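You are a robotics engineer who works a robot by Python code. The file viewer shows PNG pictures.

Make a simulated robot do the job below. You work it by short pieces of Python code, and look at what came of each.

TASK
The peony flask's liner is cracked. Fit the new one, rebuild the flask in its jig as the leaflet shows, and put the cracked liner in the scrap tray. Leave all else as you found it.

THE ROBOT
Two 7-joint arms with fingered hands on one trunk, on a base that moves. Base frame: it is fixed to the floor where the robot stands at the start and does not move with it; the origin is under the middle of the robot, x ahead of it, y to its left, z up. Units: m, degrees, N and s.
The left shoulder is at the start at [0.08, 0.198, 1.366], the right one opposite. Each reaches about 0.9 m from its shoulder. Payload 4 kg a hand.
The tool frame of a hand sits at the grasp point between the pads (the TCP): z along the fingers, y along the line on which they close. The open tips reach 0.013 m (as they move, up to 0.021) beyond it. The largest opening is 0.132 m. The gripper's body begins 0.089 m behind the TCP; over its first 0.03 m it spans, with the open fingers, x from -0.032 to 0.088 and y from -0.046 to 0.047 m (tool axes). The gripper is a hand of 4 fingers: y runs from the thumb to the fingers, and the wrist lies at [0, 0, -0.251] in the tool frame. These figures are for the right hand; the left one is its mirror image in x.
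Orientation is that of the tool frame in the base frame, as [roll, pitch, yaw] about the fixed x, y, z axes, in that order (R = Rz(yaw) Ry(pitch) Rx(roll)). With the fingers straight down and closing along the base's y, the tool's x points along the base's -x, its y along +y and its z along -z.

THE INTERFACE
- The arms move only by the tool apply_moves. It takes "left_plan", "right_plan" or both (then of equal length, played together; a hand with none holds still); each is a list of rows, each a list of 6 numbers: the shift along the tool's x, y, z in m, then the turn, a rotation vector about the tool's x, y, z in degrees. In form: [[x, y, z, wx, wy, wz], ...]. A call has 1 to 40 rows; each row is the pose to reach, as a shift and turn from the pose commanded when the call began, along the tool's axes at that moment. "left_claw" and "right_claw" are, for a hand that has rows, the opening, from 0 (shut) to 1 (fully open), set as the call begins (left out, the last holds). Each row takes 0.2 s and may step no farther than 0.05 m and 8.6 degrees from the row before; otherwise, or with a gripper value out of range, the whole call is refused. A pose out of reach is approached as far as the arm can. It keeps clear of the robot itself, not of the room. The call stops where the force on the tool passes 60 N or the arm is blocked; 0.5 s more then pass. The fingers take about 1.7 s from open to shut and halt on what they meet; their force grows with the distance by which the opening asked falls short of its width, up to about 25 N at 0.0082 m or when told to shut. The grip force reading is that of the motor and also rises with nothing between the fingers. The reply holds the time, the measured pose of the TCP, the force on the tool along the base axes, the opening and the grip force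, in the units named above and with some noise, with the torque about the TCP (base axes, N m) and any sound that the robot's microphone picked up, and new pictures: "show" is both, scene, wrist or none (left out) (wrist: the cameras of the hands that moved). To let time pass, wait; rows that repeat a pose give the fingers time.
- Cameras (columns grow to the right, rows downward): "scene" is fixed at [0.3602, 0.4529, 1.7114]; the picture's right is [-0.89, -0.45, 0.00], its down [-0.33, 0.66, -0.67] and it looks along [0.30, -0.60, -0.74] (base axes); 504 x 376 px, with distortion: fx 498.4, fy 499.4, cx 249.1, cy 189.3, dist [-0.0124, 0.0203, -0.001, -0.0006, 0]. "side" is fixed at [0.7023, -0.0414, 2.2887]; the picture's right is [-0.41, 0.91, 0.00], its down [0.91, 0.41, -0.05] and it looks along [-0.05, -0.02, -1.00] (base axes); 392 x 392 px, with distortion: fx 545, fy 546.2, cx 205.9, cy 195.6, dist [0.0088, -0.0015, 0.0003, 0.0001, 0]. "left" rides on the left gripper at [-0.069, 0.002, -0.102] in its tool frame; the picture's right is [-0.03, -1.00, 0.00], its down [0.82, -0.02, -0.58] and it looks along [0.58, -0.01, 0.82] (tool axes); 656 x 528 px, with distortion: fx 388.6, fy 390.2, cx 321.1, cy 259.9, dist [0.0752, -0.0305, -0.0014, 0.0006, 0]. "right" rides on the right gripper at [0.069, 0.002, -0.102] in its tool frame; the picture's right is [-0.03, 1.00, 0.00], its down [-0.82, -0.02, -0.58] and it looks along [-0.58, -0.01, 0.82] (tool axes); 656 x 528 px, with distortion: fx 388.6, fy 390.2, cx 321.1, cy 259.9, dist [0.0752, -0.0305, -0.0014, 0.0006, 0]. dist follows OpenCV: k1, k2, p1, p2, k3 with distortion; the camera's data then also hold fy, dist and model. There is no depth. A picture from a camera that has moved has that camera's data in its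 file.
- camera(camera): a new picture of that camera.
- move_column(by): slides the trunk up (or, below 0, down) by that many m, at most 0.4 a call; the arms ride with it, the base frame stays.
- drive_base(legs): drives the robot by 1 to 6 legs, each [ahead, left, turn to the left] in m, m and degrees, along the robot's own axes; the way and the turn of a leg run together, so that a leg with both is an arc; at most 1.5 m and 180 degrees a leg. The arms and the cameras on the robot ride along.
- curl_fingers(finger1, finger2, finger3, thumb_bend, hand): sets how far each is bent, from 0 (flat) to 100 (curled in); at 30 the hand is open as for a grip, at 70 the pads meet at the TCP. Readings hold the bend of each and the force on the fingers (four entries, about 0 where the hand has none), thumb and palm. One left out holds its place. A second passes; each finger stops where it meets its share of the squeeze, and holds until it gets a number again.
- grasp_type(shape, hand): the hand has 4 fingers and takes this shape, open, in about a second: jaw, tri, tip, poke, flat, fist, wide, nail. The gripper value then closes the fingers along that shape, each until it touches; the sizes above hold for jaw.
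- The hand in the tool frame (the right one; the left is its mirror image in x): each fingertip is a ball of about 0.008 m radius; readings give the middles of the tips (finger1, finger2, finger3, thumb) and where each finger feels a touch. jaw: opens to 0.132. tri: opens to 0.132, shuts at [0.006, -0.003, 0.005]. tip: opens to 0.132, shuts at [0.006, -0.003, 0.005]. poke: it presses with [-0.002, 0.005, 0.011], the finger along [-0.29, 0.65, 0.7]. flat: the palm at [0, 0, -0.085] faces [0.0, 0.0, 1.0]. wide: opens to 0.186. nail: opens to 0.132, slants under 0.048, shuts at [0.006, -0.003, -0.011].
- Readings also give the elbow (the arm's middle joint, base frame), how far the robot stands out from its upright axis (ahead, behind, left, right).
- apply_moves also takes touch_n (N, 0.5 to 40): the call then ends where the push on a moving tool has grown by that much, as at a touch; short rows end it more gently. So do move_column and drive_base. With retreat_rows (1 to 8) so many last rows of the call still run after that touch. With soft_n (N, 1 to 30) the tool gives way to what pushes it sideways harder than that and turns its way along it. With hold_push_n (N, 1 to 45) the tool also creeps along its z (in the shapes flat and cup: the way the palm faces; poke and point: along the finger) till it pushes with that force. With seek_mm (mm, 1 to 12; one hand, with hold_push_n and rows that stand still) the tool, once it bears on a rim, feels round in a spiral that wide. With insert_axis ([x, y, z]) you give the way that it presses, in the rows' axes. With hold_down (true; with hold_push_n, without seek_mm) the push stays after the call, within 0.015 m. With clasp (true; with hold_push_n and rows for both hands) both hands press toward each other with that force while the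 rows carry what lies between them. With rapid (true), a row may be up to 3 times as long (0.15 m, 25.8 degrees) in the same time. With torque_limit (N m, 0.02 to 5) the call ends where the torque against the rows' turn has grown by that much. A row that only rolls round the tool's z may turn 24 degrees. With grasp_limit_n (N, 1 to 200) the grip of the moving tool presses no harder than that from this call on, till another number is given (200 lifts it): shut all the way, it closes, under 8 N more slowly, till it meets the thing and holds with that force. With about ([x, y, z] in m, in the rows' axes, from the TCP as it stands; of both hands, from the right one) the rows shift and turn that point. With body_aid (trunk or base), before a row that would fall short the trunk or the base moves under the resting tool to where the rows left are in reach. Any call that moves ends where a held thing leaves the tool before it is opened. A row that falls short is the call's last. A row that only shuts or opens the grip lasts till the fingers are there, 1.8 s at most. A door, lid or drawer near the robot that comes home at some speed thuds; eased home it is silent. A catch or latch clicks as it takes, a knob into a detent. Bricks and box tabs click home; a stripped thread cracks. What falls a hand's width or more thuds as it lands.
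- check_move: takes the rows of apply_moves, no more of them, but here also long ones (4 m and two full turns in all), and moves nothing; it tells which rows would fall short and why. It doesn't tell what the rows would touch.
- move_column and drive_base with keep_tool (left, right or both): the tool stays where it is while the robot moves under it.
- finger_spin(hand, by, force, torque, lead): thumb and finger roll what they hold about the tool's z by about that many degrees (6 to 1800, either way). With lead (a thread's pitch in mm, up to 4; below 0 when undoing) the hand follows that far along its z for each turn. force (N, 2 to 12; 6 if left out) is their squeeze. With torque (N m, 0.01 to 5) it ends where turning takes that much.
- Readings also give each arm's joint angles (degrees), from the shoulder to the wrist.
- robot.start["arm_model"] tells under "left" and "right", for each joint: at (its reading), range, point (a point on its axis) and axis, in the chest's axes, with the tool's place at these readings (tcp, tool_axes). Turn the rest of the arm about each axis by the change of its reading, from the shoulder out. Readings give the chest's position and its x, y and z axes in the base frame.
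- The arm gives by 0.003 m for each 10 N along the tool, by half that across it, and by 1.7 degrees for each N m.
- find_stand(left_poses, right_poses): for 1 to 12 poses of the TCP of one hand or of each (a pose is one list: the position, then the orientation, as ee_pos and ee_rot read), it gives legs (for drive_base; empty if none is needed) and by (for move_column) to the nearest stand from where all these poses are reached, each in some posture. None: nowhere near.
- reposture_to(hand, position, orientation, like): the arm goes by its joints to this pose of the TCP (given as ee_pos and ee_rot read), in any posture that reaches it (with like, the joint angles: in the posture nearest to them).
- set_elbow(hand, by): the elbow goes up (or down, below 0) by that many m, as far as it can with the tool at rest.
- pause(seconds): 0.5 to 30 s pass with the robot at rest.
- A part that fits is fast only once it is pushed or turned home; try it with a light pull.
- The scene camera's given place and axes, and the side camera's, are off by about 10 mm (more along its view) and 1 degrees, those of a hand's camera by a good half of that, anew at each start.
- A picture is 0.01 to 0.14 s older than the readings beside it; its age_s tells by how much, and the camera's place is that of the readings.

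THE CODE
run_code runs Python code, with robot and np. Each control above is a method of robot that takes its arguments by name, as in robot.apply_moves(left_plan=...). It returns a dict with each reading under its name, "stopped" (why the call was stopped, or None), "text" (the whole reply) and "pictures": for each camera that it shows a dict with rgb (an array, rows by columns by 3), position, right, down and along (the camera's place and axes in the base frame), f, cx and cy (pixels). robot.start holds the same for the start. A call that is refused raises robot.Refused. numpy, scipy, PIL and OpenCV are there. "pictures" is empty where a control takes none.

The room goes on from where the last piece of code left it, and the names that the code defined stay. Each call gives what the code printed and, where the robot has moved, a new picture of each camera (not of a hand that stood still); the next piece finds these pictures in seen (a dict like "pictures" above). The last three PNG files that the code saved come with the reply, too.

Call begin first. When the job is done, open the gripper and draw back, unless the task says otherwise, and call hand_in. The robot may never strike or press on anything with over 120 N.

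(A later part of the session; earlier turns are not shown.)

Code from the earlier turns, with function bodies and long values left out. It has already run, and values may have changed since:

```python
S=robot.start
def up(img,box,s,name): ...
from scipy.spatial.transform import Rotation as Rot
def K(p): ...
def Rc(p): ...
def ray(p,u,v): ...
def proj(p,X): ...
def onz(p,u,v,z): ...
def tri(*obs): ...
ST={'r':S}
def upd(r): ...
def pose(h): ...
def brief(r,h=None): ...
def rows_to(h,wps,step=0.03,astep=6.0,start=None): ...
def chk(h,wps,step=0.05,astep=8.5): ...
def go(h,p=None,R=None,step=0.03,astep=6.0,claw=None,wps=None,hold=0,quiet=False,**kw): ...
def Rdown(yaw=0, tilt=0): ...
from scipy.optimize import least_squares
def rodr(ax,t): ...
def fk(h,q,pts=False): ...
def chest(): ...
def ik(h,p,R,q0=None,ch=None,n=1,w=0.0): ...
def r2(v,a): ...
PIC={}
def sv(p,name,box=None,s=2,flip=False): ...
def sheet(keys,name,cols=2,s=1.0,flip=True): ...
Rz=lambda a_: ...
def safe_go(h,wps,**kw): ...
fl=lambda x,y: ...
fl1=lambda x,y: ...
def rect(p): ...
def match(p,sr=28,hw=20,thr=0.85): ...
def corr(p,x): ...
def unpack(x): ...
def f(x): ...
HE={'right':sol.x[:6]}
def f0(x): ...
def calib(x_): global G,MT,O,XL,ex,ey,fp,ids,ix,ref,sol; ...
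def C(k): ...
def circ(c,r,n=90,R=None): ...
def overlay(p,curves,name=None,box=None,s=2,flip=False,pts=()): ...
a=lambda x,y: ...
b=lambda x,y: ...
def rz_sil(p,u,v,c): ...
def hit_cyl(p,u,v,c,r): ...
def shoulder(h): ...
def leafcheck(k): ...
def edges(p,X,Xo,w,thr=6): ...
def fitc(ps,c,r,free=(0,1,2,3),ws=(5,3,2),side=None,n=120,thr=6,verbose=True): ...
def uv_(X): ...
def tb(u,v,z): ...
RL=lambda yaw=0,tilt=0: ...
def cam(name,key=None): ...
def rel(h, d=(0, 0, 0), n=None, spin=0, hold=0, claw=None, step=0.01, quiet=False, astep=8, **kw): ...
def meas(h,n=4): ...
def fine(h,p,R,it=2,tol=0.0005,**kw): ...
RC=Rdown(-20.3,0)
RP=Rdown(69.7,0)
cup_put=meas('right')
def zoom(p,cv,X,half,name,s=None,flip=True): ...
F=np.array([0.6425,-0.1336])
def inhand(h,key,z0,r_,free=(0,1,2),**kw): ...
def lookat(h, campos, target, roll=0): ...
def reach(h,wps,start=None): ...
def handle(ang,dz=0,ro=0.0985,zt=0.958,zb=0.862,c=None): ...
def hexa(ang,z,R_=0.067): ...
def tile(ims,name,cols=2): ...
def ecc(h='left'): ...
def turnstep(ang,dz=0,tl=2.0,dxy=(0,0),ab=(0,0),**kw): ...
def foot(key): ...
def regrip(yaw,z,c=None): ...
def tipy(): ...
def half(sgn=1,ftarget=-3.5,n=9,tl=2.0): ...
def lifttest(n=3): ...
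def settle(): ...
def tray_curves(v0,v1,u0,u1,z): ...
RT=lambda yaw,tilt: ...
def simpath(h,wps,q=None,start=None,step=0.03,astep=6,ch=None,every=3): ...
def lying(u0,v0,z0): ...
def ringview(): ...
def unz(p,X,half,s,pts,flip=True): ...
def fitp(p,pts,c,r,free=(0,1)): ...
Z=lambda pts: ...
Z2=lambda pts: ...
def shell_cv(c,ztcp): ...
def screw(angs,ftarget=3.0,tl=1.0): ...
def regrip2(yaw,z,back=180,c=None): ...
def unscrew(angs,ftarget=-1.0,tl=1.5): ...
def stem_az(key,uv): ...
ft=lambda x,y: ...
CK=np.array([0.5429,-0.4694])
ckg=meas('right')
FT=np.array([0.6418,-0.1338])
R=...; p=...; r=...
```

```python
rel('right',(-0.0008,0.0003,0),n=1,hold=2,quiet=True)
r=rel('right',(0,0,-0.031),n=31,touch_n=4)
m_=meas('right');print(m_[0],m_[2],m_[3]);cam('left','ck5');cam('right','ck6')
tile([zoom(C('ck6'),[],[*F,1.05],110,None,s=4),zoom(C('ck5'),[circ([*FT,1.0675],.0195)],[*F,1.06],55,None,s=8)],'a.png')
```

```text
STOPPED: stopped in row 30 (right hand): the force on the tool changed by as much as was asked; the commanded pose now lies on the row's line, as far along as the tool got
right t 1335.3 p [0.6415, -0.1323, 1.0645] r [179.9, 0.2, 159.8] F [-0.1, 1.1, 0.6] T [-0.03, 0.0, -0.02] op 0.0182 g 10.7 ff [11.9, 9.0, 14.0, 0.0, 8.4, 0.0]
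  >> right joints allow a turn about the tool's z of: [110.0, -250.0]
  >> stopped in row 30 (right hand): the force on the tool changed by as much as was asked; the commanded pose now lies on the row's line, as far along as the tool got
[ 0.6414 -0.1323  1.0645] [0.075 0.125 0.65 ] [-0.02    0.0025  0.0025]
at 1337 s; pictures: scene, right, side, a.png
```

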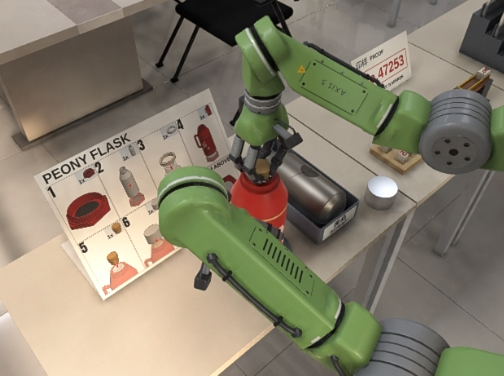

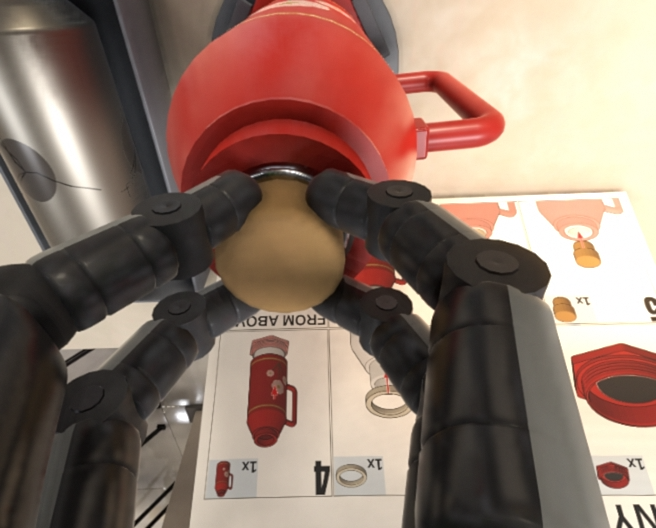

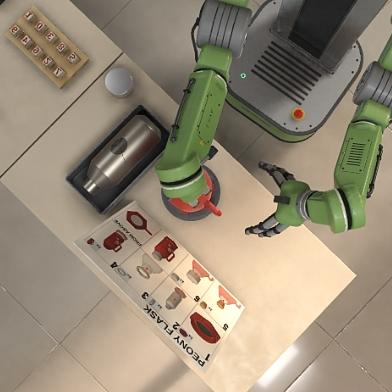

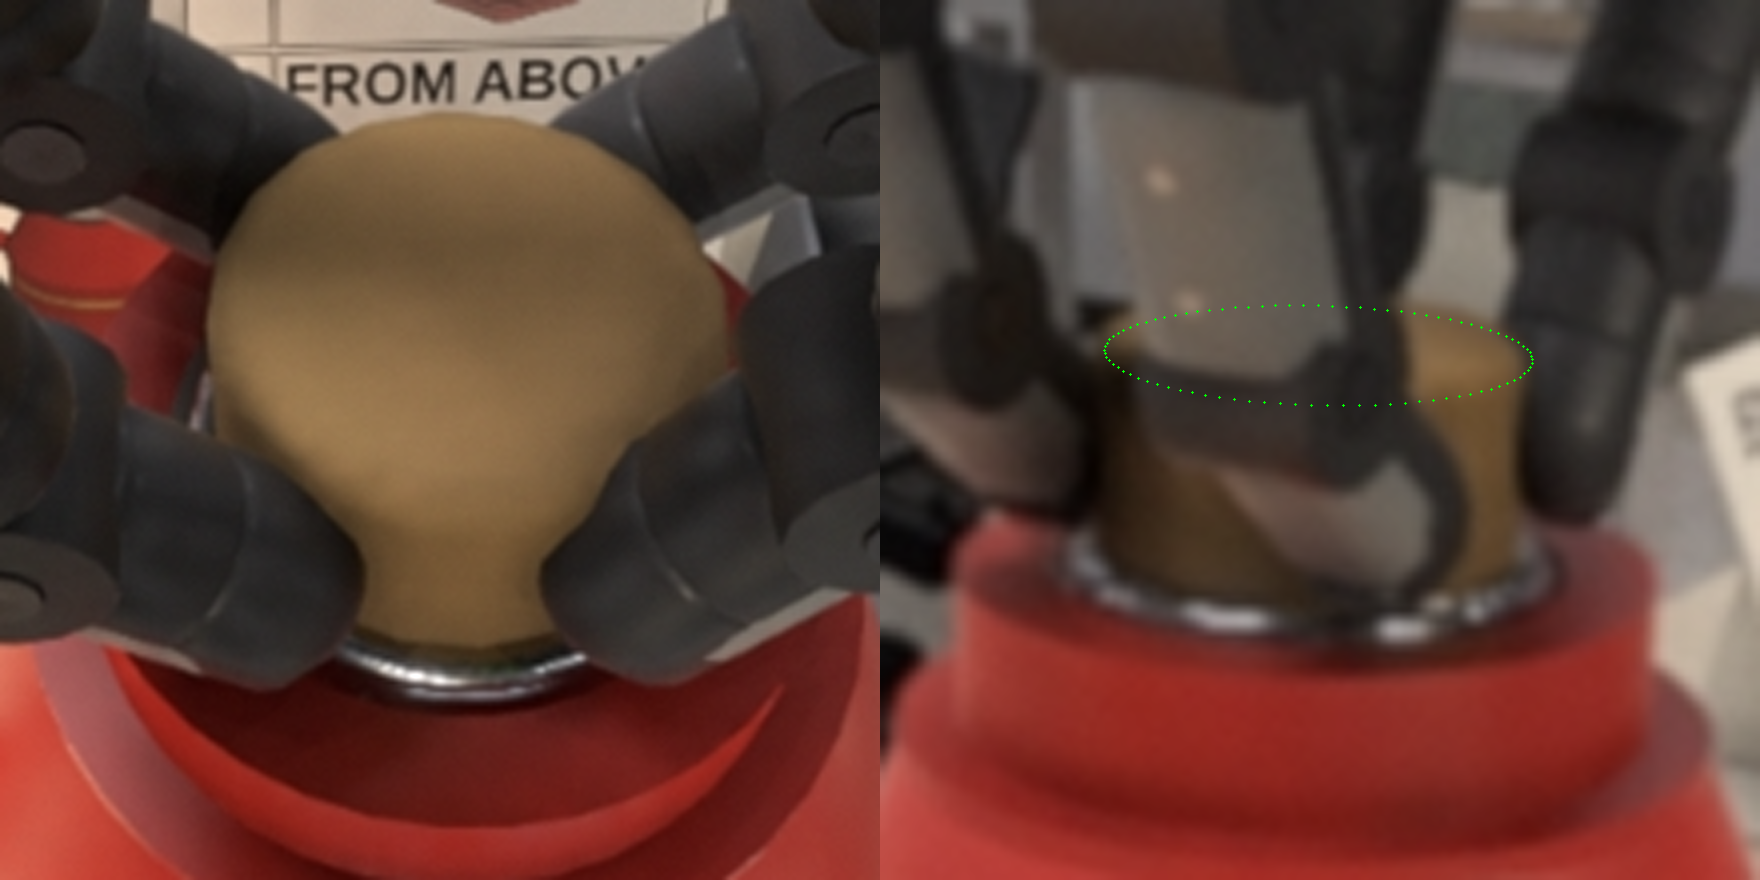

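```python
for i in range(6):
    r=rel('right',(0,0,-0.001),n=2,hold=2,quiet=True);print(r['right_ee_pos'],r['right_contact_force'],[l for l in r['text'].split('\n') if 'heard' in l])
    if r['right_contact_force'][2]>7.5:break
for i in range(4):
    if ST['r']['right_contact_force'][2]<2:break
    r=rel('right',(0,0,0.001),n=1,hold=2,quiet=True)
r=rel('right',claw=0.45,hold=4)
r=rel('right',(0,0,0.03),step=0.005,quiet=True)
go('right',tb(-0.04,0,1.13),RC,claw=0.75,hold=2)
upd(robot.pause(seconds=0.7));cam('right','ck7');cam('left','ck8')
x=fitc(['ck7','ck8'],[*FT,1.0675],.0197,free=(0,1,2),ws=(4,3,2),thr=3,side=(-1,0))
cv=[circ([*FT,1.0675],.0197),circ([*FT,1.0485],.0325)]
tile([zoom(C('ck7'),cv,[*F,1.05],70,None,s=6),zoom(C('r14'),cv,[*F,1.05],70,None,s=6),zoom(C('ck8'),cv,[*F,1.05],52,None,s=8)],'a.png')
```

```text
[0.6414, -0.1325, 1.0644] [-0.3, 0.0, 1.5] []
[0.6415, -0.1325, 1.0642] [-0.2, -0.4, 4.9] []
[0.6417, -0.1326, 1.0641] [-0.5, 0.8, 6.2] []
[0.6416, -0.1321, 1.0641] [0.0, -1.1, 6.6] []
[0.6426, -0.1329, 1.063] [-0.8, 0.2, 8.9] []
right t 1346.8 p [0.6414, -0.1337, 1.0638] r [179.8, 0.1, 159.7] F [0.1, -0.6, -0.4] T [-0.02, -0.01, 0.02] op 0.0595 g 0.0 ff [0.0, 0.0, 0.1, 0.1, 0.0, 0.0]
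  >> right joints allow a turn about the tool's z of: [110.0, -250.0]
right t 1349.8 p [0.6054, -0.1194, 1.13] r [179.8, 0.1, 159.7] F [-0.1, 0.3, 0.1] T [0.02, 0.0, 0.03] op 0.0986 g 0.1 ff [0.1, 0.0, 0.0, 0.0, 0.1, 0.0]
  >> right joints allow a turn about the tool's z of: [120.0, -240.0]
fit [ 0.6415 -0.1334  1.0689  0.0197] n 106 med 0.22
at 1350 s; pictures: scene, right, side, a.png
```

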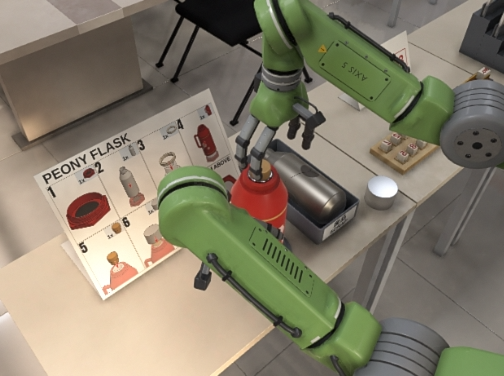

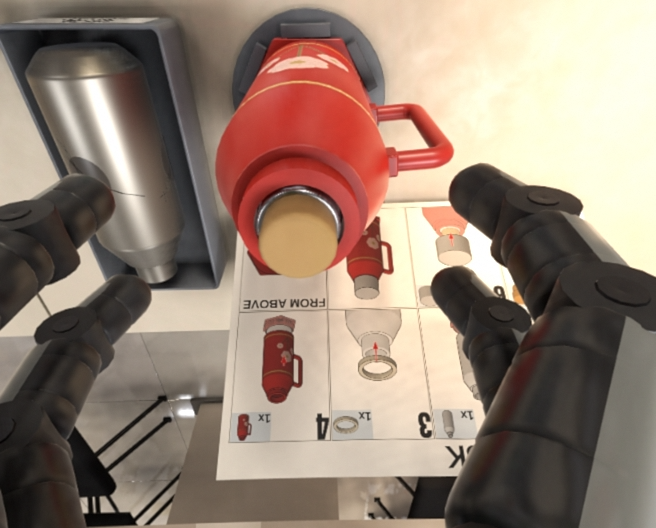

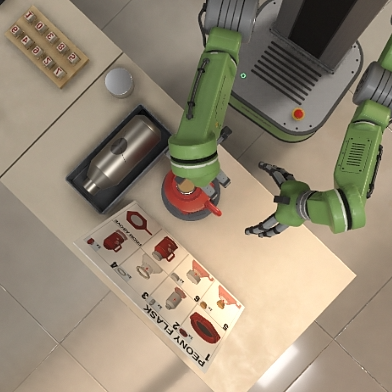

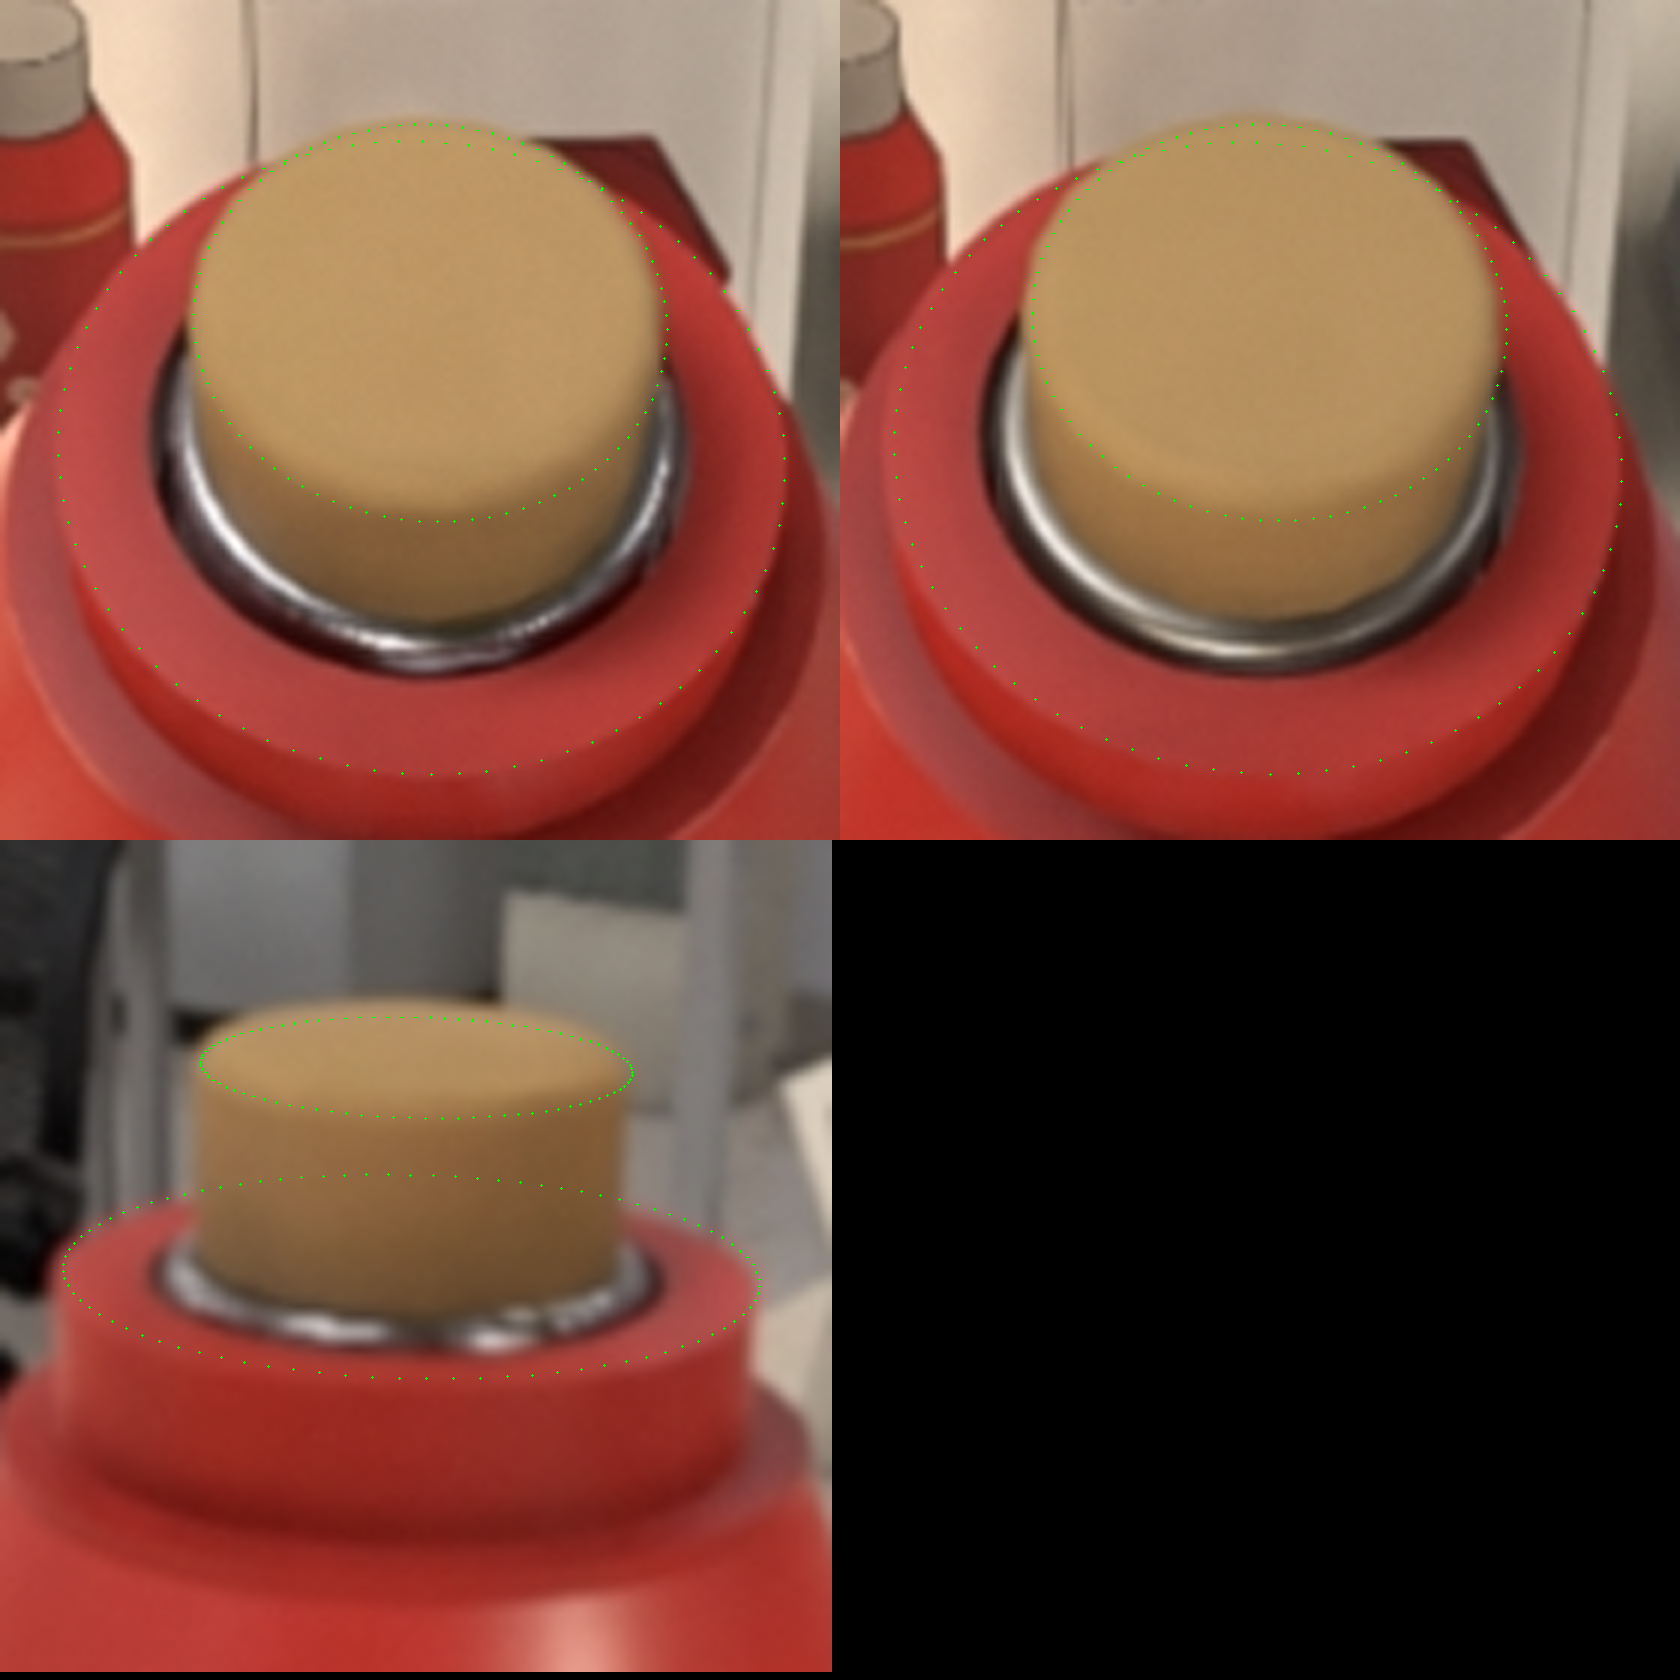

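```python
cp=cup_put[0]
if safe_go('right',[(tb(-0.06,-0.22,1.12),Rdown(20,0)),((cp[0],cp[1],0.98),RP),((cp[0],cp[1],0.87),RP)],hold=2,claw=0.8):
    upd(robot.pause(seconds=0.7));cam('right','cu1')
    x=fitc(['cu1'],[cp[0],cp[1],0.8272],.0366,free=(0,1),ws=(8,4,2))
    _=zoom(C('cu1'),[circ(x[:3],x[3])],x[:3],130,'a.png',s=3)
    if np.linalg.norm(x[:2]-cp[:2])<0.004:
        CU=(x[:2]+cp[:2])/2
        r=go('right',(*CU,0.8075),RP,step=0.004,hold=2,touch_n=3)
        if not r['stopped']:
            fine('right',np.r_[CU,0.8075],RP,it=1,tol=0.0012)
            r=rel('right',claw=0.0,hold=4,grasp_limit_n=20);print(r['right_fingertips'])
            cug=meas('right');print(cug[0],cug[2])
            r=rel('right',(0,0,0.02),step=0.004,quiet=True)
            r=rel('right',(0,0,0.10),step=0.02)
```

```text
right t 1355.9 p [0.447, -0.4313, 0.8719] r [179.8, -0.4, -110.5] F [0.6, -0.3, 0.0] T [-0.02, 0.0, 0.01] op 0.1037 g 0.1 ff [0.0, 0.0, 0.2, 0.0, 0.0, 0.0]
  >> right joints allow a turn about the tool's z of: [220.0, -130.0]
fit [ 0.4482 -0.4321  0.8272  0.0366] n 109 med 0.43
at 1357 s; pictures: scene, right, side, a.png
```

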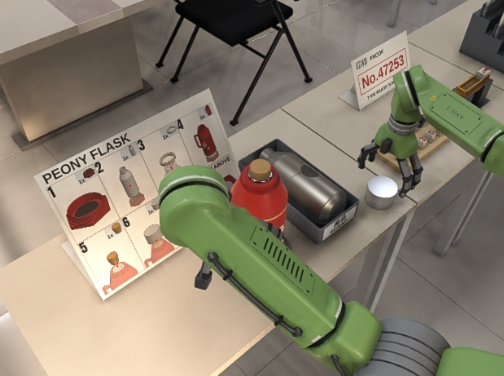

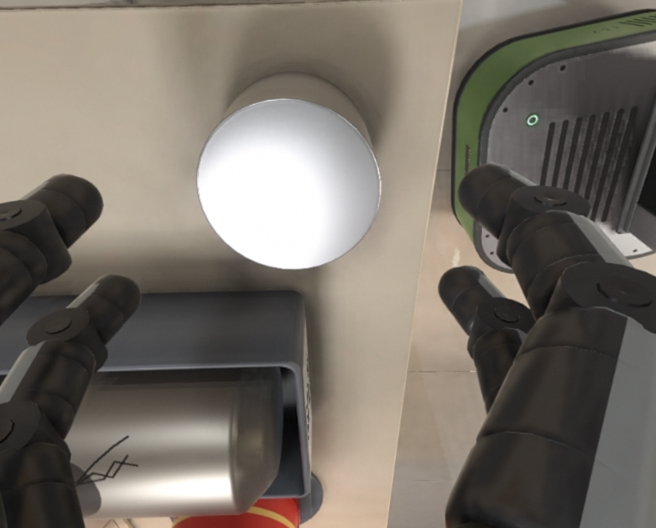

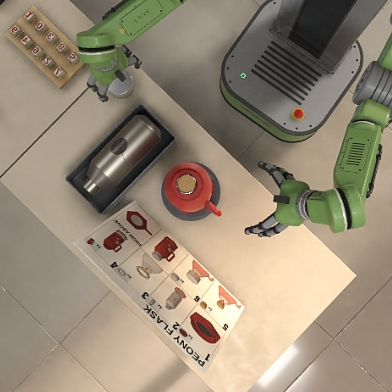

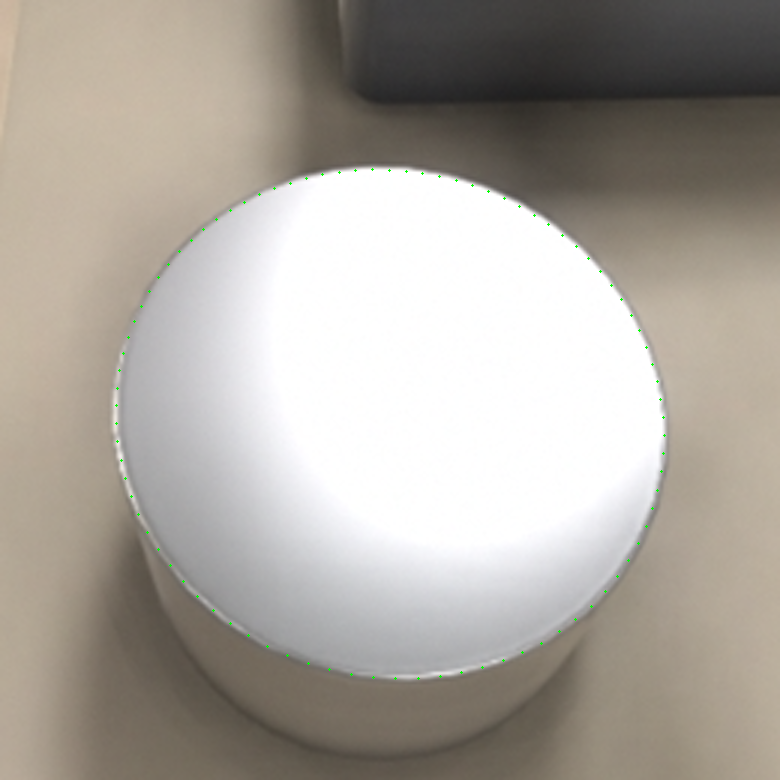

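```python
CU=np.array([0.4474,-0.4303])
r=go('right',(*CU,0.8075),RP,step=0.004,hold=2,touch_n=3)
if not r['stopped']:
    fine('right',np.r_[CU,0.8075],RP,it=1,tol=0.0012)
    r=rel('right',claw=0.0,hold=4,grasp_limit_n=20);print(r['right_fingertips'],ecc('right'))
    cug=meas('right');print(cug[0],cug[2])
    r=rel('right',(0,0,0.02),step=0.004,quiet=True)
    r=rel('right',(0,0,0.10),step=0.02);cam('right','cu2')
    sheet(['cup_grip','cu2'],'a.png',flip=False)
```

```text
right t 1360.6 p [0.4458, -0.4274, 0.8062] r [-179.9, 0.0, -110.4] F [0.6, -0.9, -0.1] T [0.0, 0.0, -0.02] op 0.1037 g 0.1 ff [0.0, 0.0, 0.0, 0.0, 0.0, 0.0]
  >> right joints allow a turn about the tool's z of: [210.0, -140.0]
fine err [ 0.8333 -1.5667  0.    ] [0.2  0.25 0.1 ] F [-0.   0.1 -0.2]
right t 1367.0 p [0.4483, -0.4319, 0.8073] r [179.7, 0.1, -110.2] F [0.2, 0.1, 0.0] T [0.0, -0.04, 0.01] op 0.0593 g 20.5 ff [18.1, 17.3, 17.0, 0.0, 17.7, 0.0]
  >> right joints allow a turn about the tool's z of: [210.0, -140.0]
[[0.018, 0.0353, 0.005], [-0.0174, 0.0344, 0.0046], [-0.0182, -0.0385, 0.0049], [0.0191, -0.039, 0.0047]] [ 0.0011 -0.0022]
[ 0.4483 -0.4319  0.8074] [-0.45  -0.175  0.35 ]
right t 1371.8 p [0.4449, -0.4293, 0.9277] r [179.8, 0.1, -110.1] F [0.0, 0.4, -0.8] T [0.05, 0.0, 0.0] op 0.0593 g 20.3 ff [18.2, 17.4, 17.2, 0.0, 17.9, 0.0]
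  >> right joints allow a turn about the tool's z of: [240.0, -130.0]
at 1372 s; pictures: scene, right, side, a.png
```

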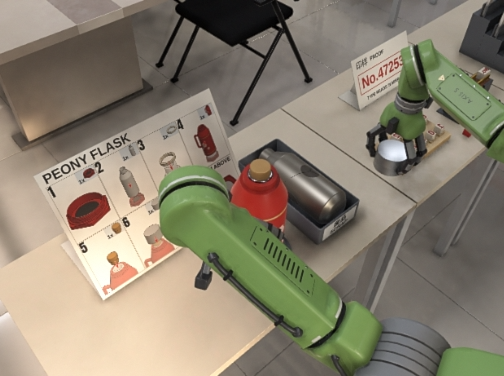

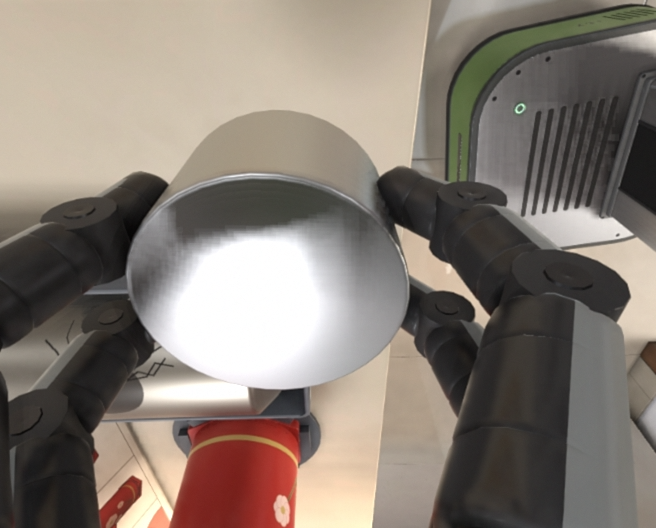

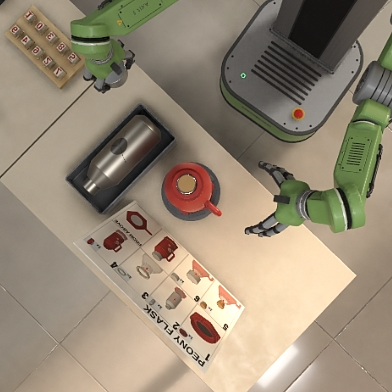

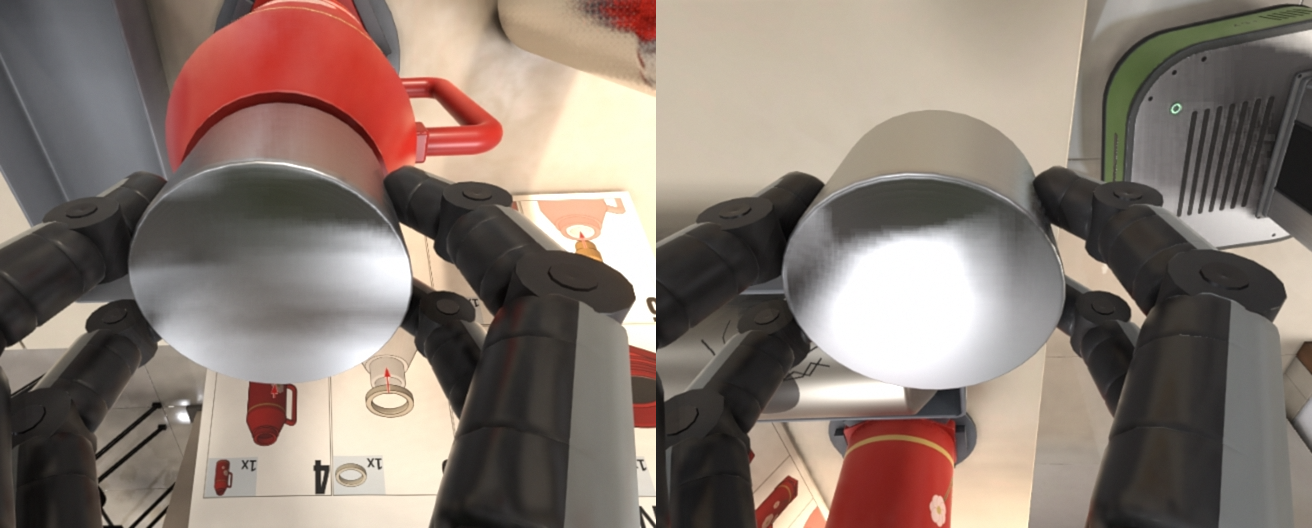

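```python
def toolcam(p):
    # the calibrated right camera in the tool frame
    q=dict(p);r0=S['pictures']['right'];p0=np.array(S['right_ee_pos']);R0=Rot.from_euler('xyz',S['right_ee_rot'],degrees=True)
    c=corr(r0,HE['right']);q['position']=R0.inv().apply(c['position']-p0)
    for k in ('right','down','along'): q[k]=R0.inv().apply(c[k])
    return q
def cupfit(key,x0):
    p=toolcam(PIC[key]);x=np.array(x0,float);n=120
    def model(x):
        R=Rot.from_rotvec([x[3],x[4],0]);return circ(x[:3],.0368,n,R),circ(x[:3]+R.apply([0,0,0.0465]),.0368,n,R)
    ang=np.linspace(0,2*np.pi,n)
    for w in (14,8,4,2):
        T_,B_=model(x)
        e1=[e for e in edges(p,T_,None,w) if np.cos(ang[e[0]])<-0.55 or np.cos(ang[e[0]])>0.5 or abs(np.cos(ang[e[0]]))<0.15]
        e2=[e for e in edges(p,B_,None,w,thr=3) if np.cos(ang[e[0]])>0.6]
        def f_(y):
            T_,B_=model(y);return np.concatenate([((proj(p,X[[e[0] for e in E]])-np.array([e[1] for e in E]))*np.array([e[2] for e in E])).sum(1) for X,E in ((T_,e1),(B_,e2))])
        s=least_squares(f_,x,loss='cauchy',f_scale=1.,x_scale=[.001]*3+[.02]*2);x=s.x
    R=Rot.from_rotvec([x[3],x[4],0]);print(key,'top',x[:3],'tilt',np.degrees(x[3:]),'bottom',x[:3]+R.apply([0,0,0.0465]),np.median(abs(s.fun)))
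    return x,overlay(p,list(model(x)),None,(100,80,440,410),2.5)
xa,ia=cupfit('cup_grip',[0.001,-0.001,-0.0205,0,0]);xb,ib=cupfit('cu2',[-0.001,-0.002,-0.0215,0,0.0])
tile([ia,ib],'a.png')
```

```text
cup_grip top [ 0.0017 -0.0009 -0.0207] tilt [-1.1047  0.5102] bottom [ 0.0021 -0.      0.0258] 0.3000425951954553
cu2 top [-0.001  -0.0006 -0.0215] tilt [0.5174 1.7187] bottom [ 0.0004 -0.001   0.025 ] 0.3956751407189118
at 1372 s; pictures: a.png
```

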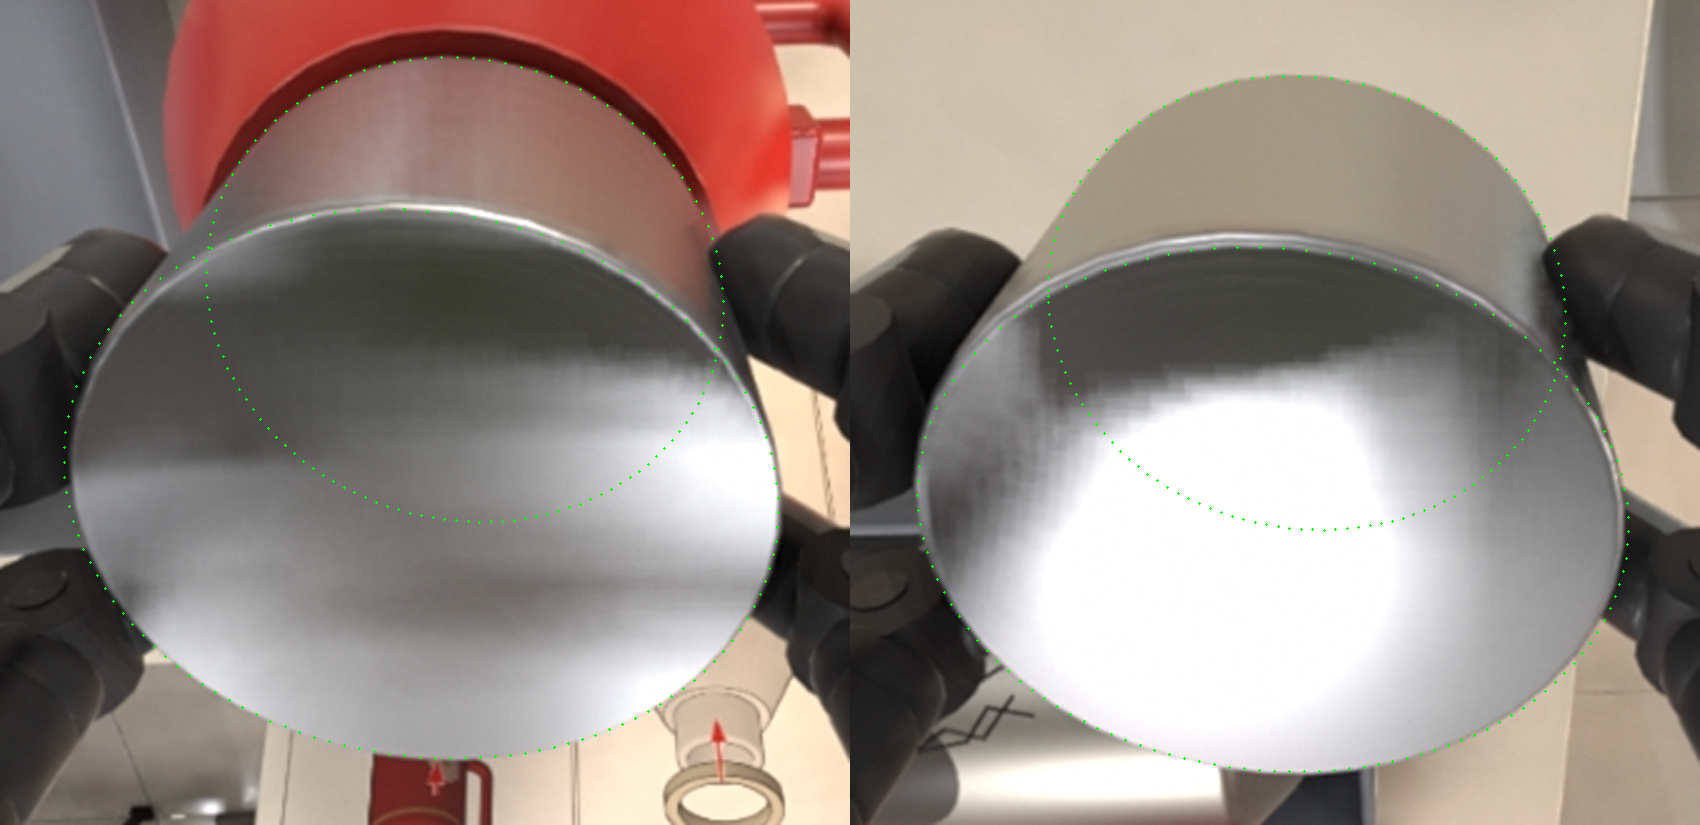

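```python
TC=np.array([0.6412,-0.1322])
if safe_go('right',[((*CU,1.02),RP),(tb(-0.05,-0.22,1.13),Rdown(20,0)),((*TC,1.135),RC)],hold=2):
    r=go('right',(*TC,1.080),RC,step=0.004,hold=3,touch_n=3)
    upd(robot.pause(seconds=0.7));cam('right','cu3');cam('left','cu4');p,R=pose('right')
    cv=[circ([*FT,1.0485],.0325),circ([*FT,1.0345],.0395),circ([*FT,p[2]-0.0262],.0368)]
    tile([zoom(C('cu3'),cv,[*F,1.04],140,None,s=3),zoom(C('cu4'),cv,[*F,1.06],70,None,s=6),zoom(C('cu4'),[],[*F,1.06],70,None,s=6)],'a.png')
```

```text
right t 1377.5 p [0.6435, -0.1324, 1.1358] r [179.7, -0.1, 159.8] F [0.2, -0.5, 0.4] T [0.0, 0.0, -0.03] op 0.0592 g 20.2 ff [18.2, 18.1, 17.8, 0.0, 18.7, 0.0]
  >> right joints allow a turn about the tool's z of: [120.0, -240.0]
right t 1381.4 p [0.6412, -0.1347, 1.08] r [-179.9, 0.3, 159.7] F [-0.3, -0.1, 0.2] T [-0.01, 0.0, -0.04] op 0.0592 g 20.3 ff [18.3, 18.0, 17.9, 0.0, 18.7, 0.0]
  >> right joints allow a turn about the tool's z of: [120.0, -240.0]
at 1382 s; pictures: scene, right, side, a.png
```

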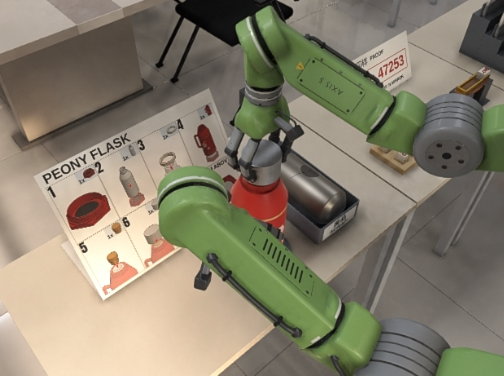

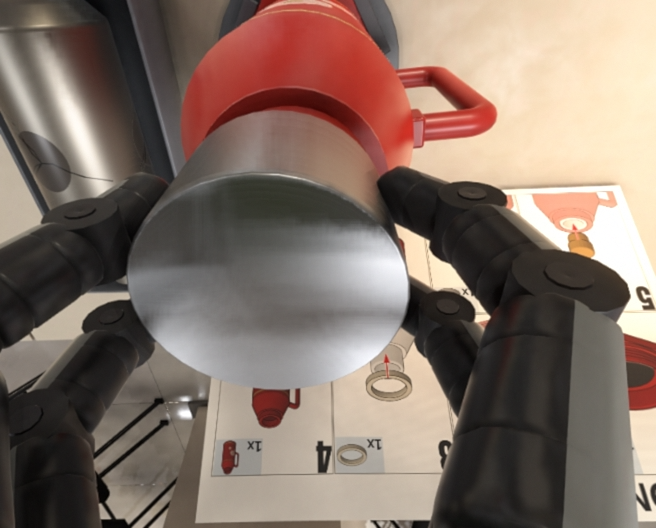

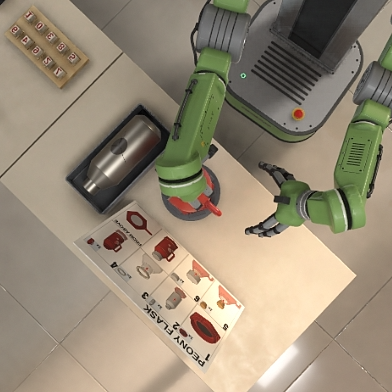

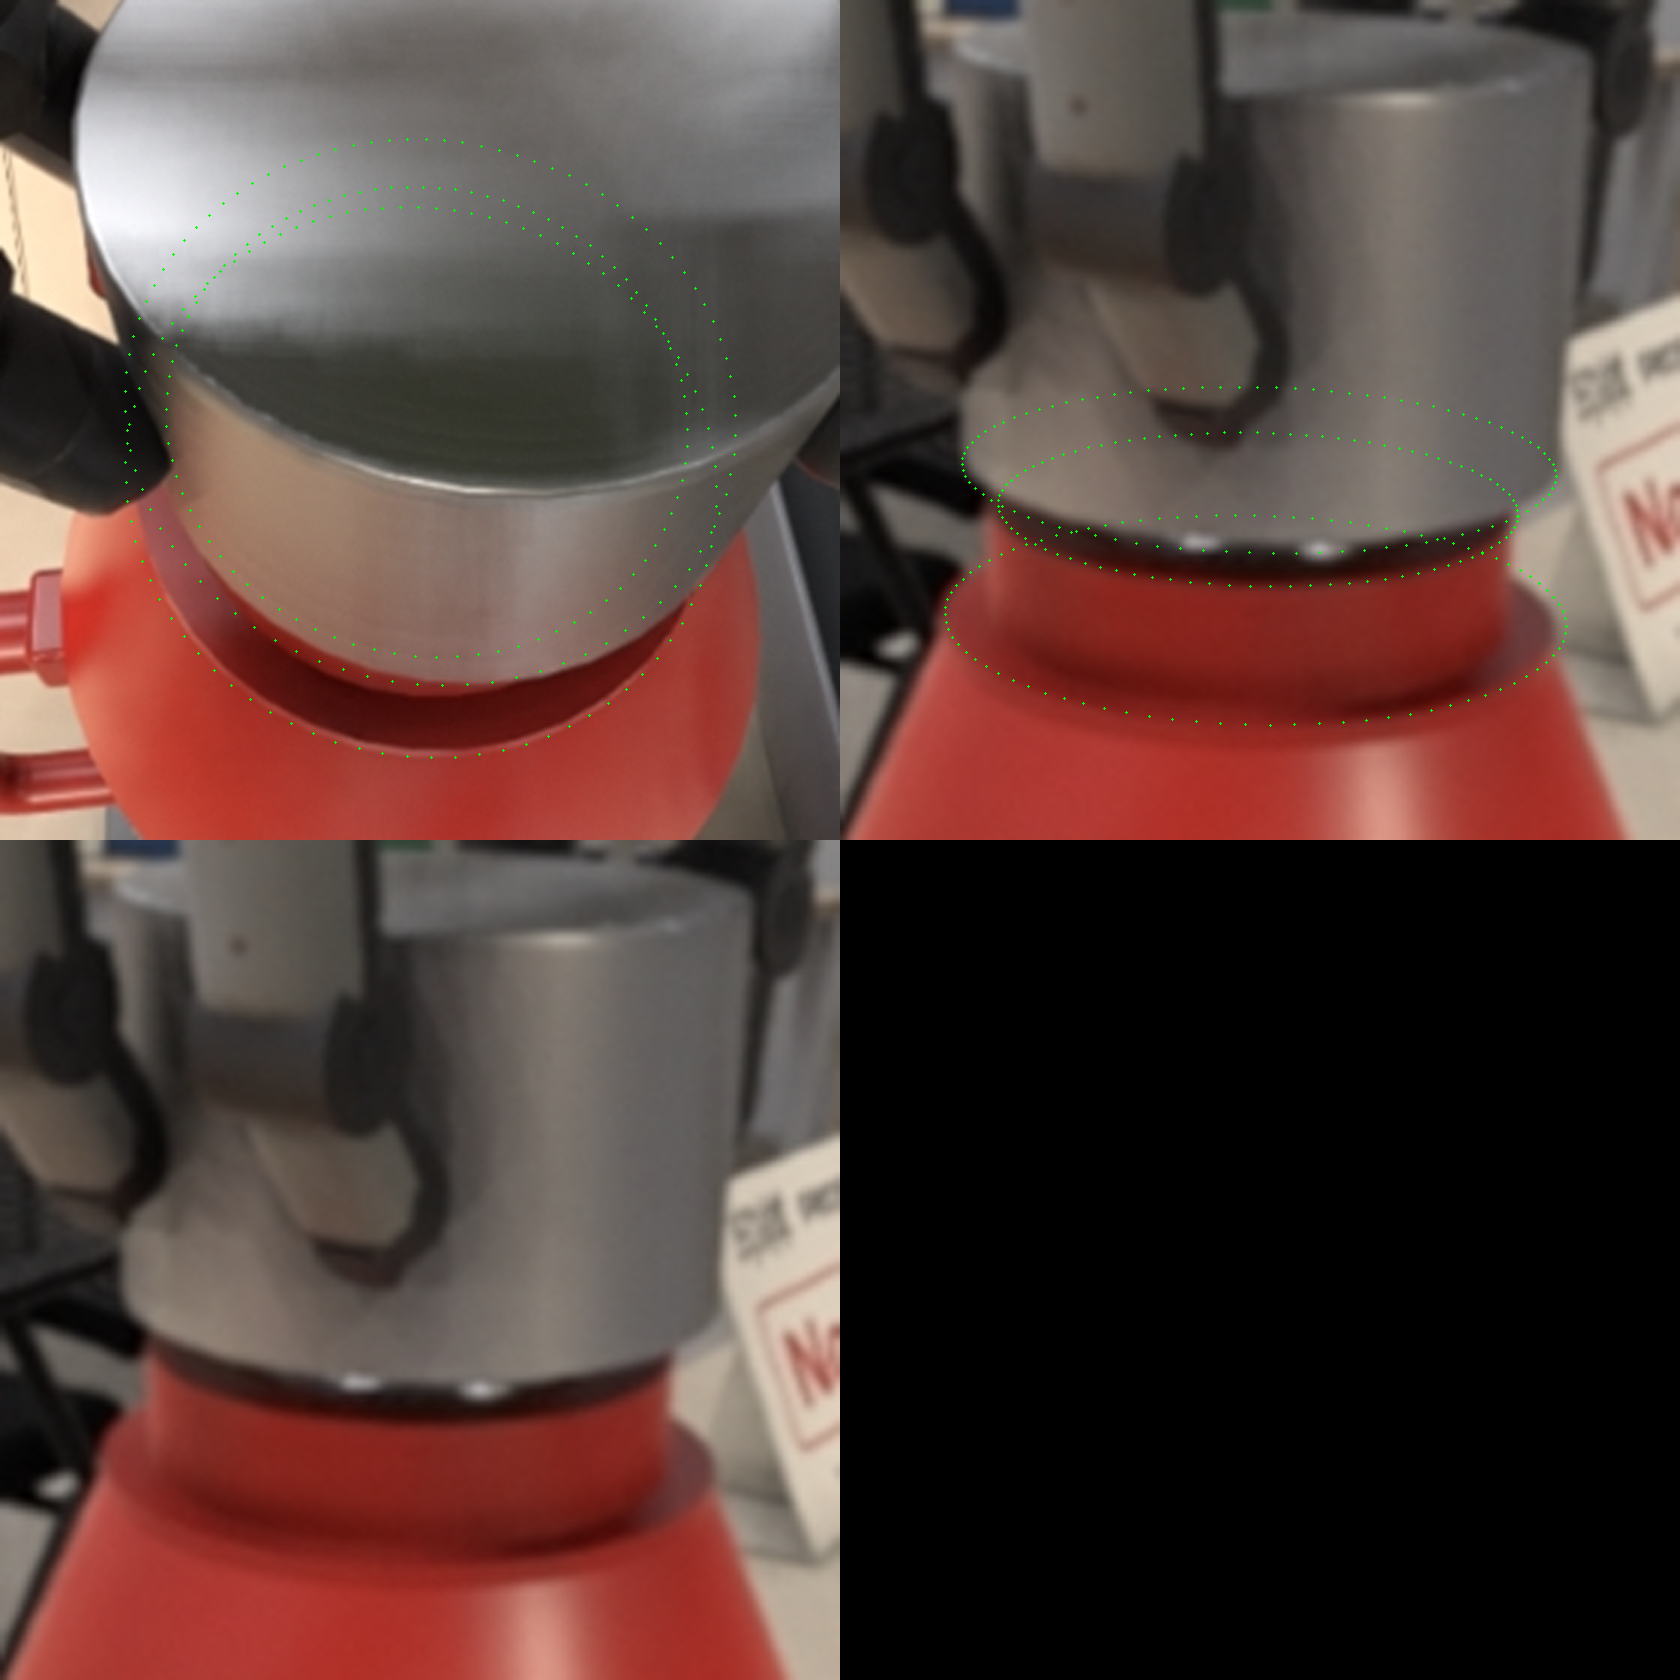

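```python
print(meas('right',3))
```

```text
(array([ 0.6412, -0.1347,  1.08  ]), Rotation.from_matrix(array([[-0.9379,  0.3469,  0.0043],
                            [ 0.3469,  0.9379, -0.0035],
                            [-0.0052, -0.0017, -1.    ]])), array([-0.0333,  0.0667, -0.5   ]), array([0.0133, 0.0133, 0.01  ]))
at 1384 s; pictures: scene, side
```

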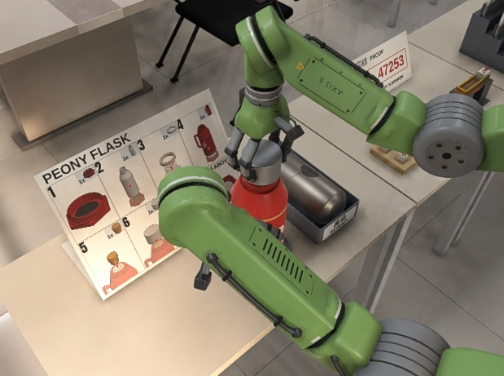

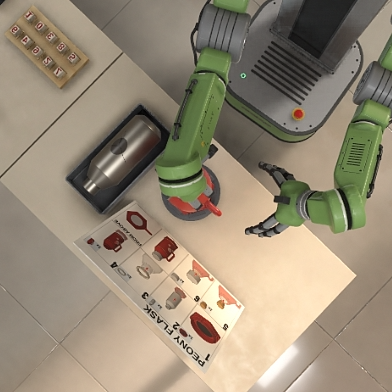

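```python
r=rel('right',(0.001,0.0028,0),n=3,hold=2)
print(meas('right',3))
cam('right','cz1');cam('left','cz1l')
X=np.array([*FT,1.05])
a=zoom(C('cz1'),[],X,130,'a.png',3,True)
b=zoom(C('cz1l'),[],X,130,'b.png',3,False)
```

```text
right t 1385.2 p [0.6409, -0.1316, 1.0793] r [-179.9, 0.3, 159.7] F [0.5, -0.2, 0.6] T [0.01, -0.02, -0.03] op 0.0592 g 19.9 ff [18.3, 18.0, 17.8, 0.1, 18.7, 0.0]
  >> right joints allow a turn about the tool's z of: [120.0, -250.0]
(array([ 0.6409, -0.1316,  1.0793]), Rotation.from_matrix(array([[-0.9379,  0.3469,  0.0043],
                            [ 0.3469,  0.9379, -0.0035],
                            [-0.0052, -0.0017, -1.    ]])), array([-0.2333, -0.0333, -0.4333]), array([ 0.0067,  0.    , -0.01  ]))
at 1387 s; pictures: scene, side, a.png, b.png
```

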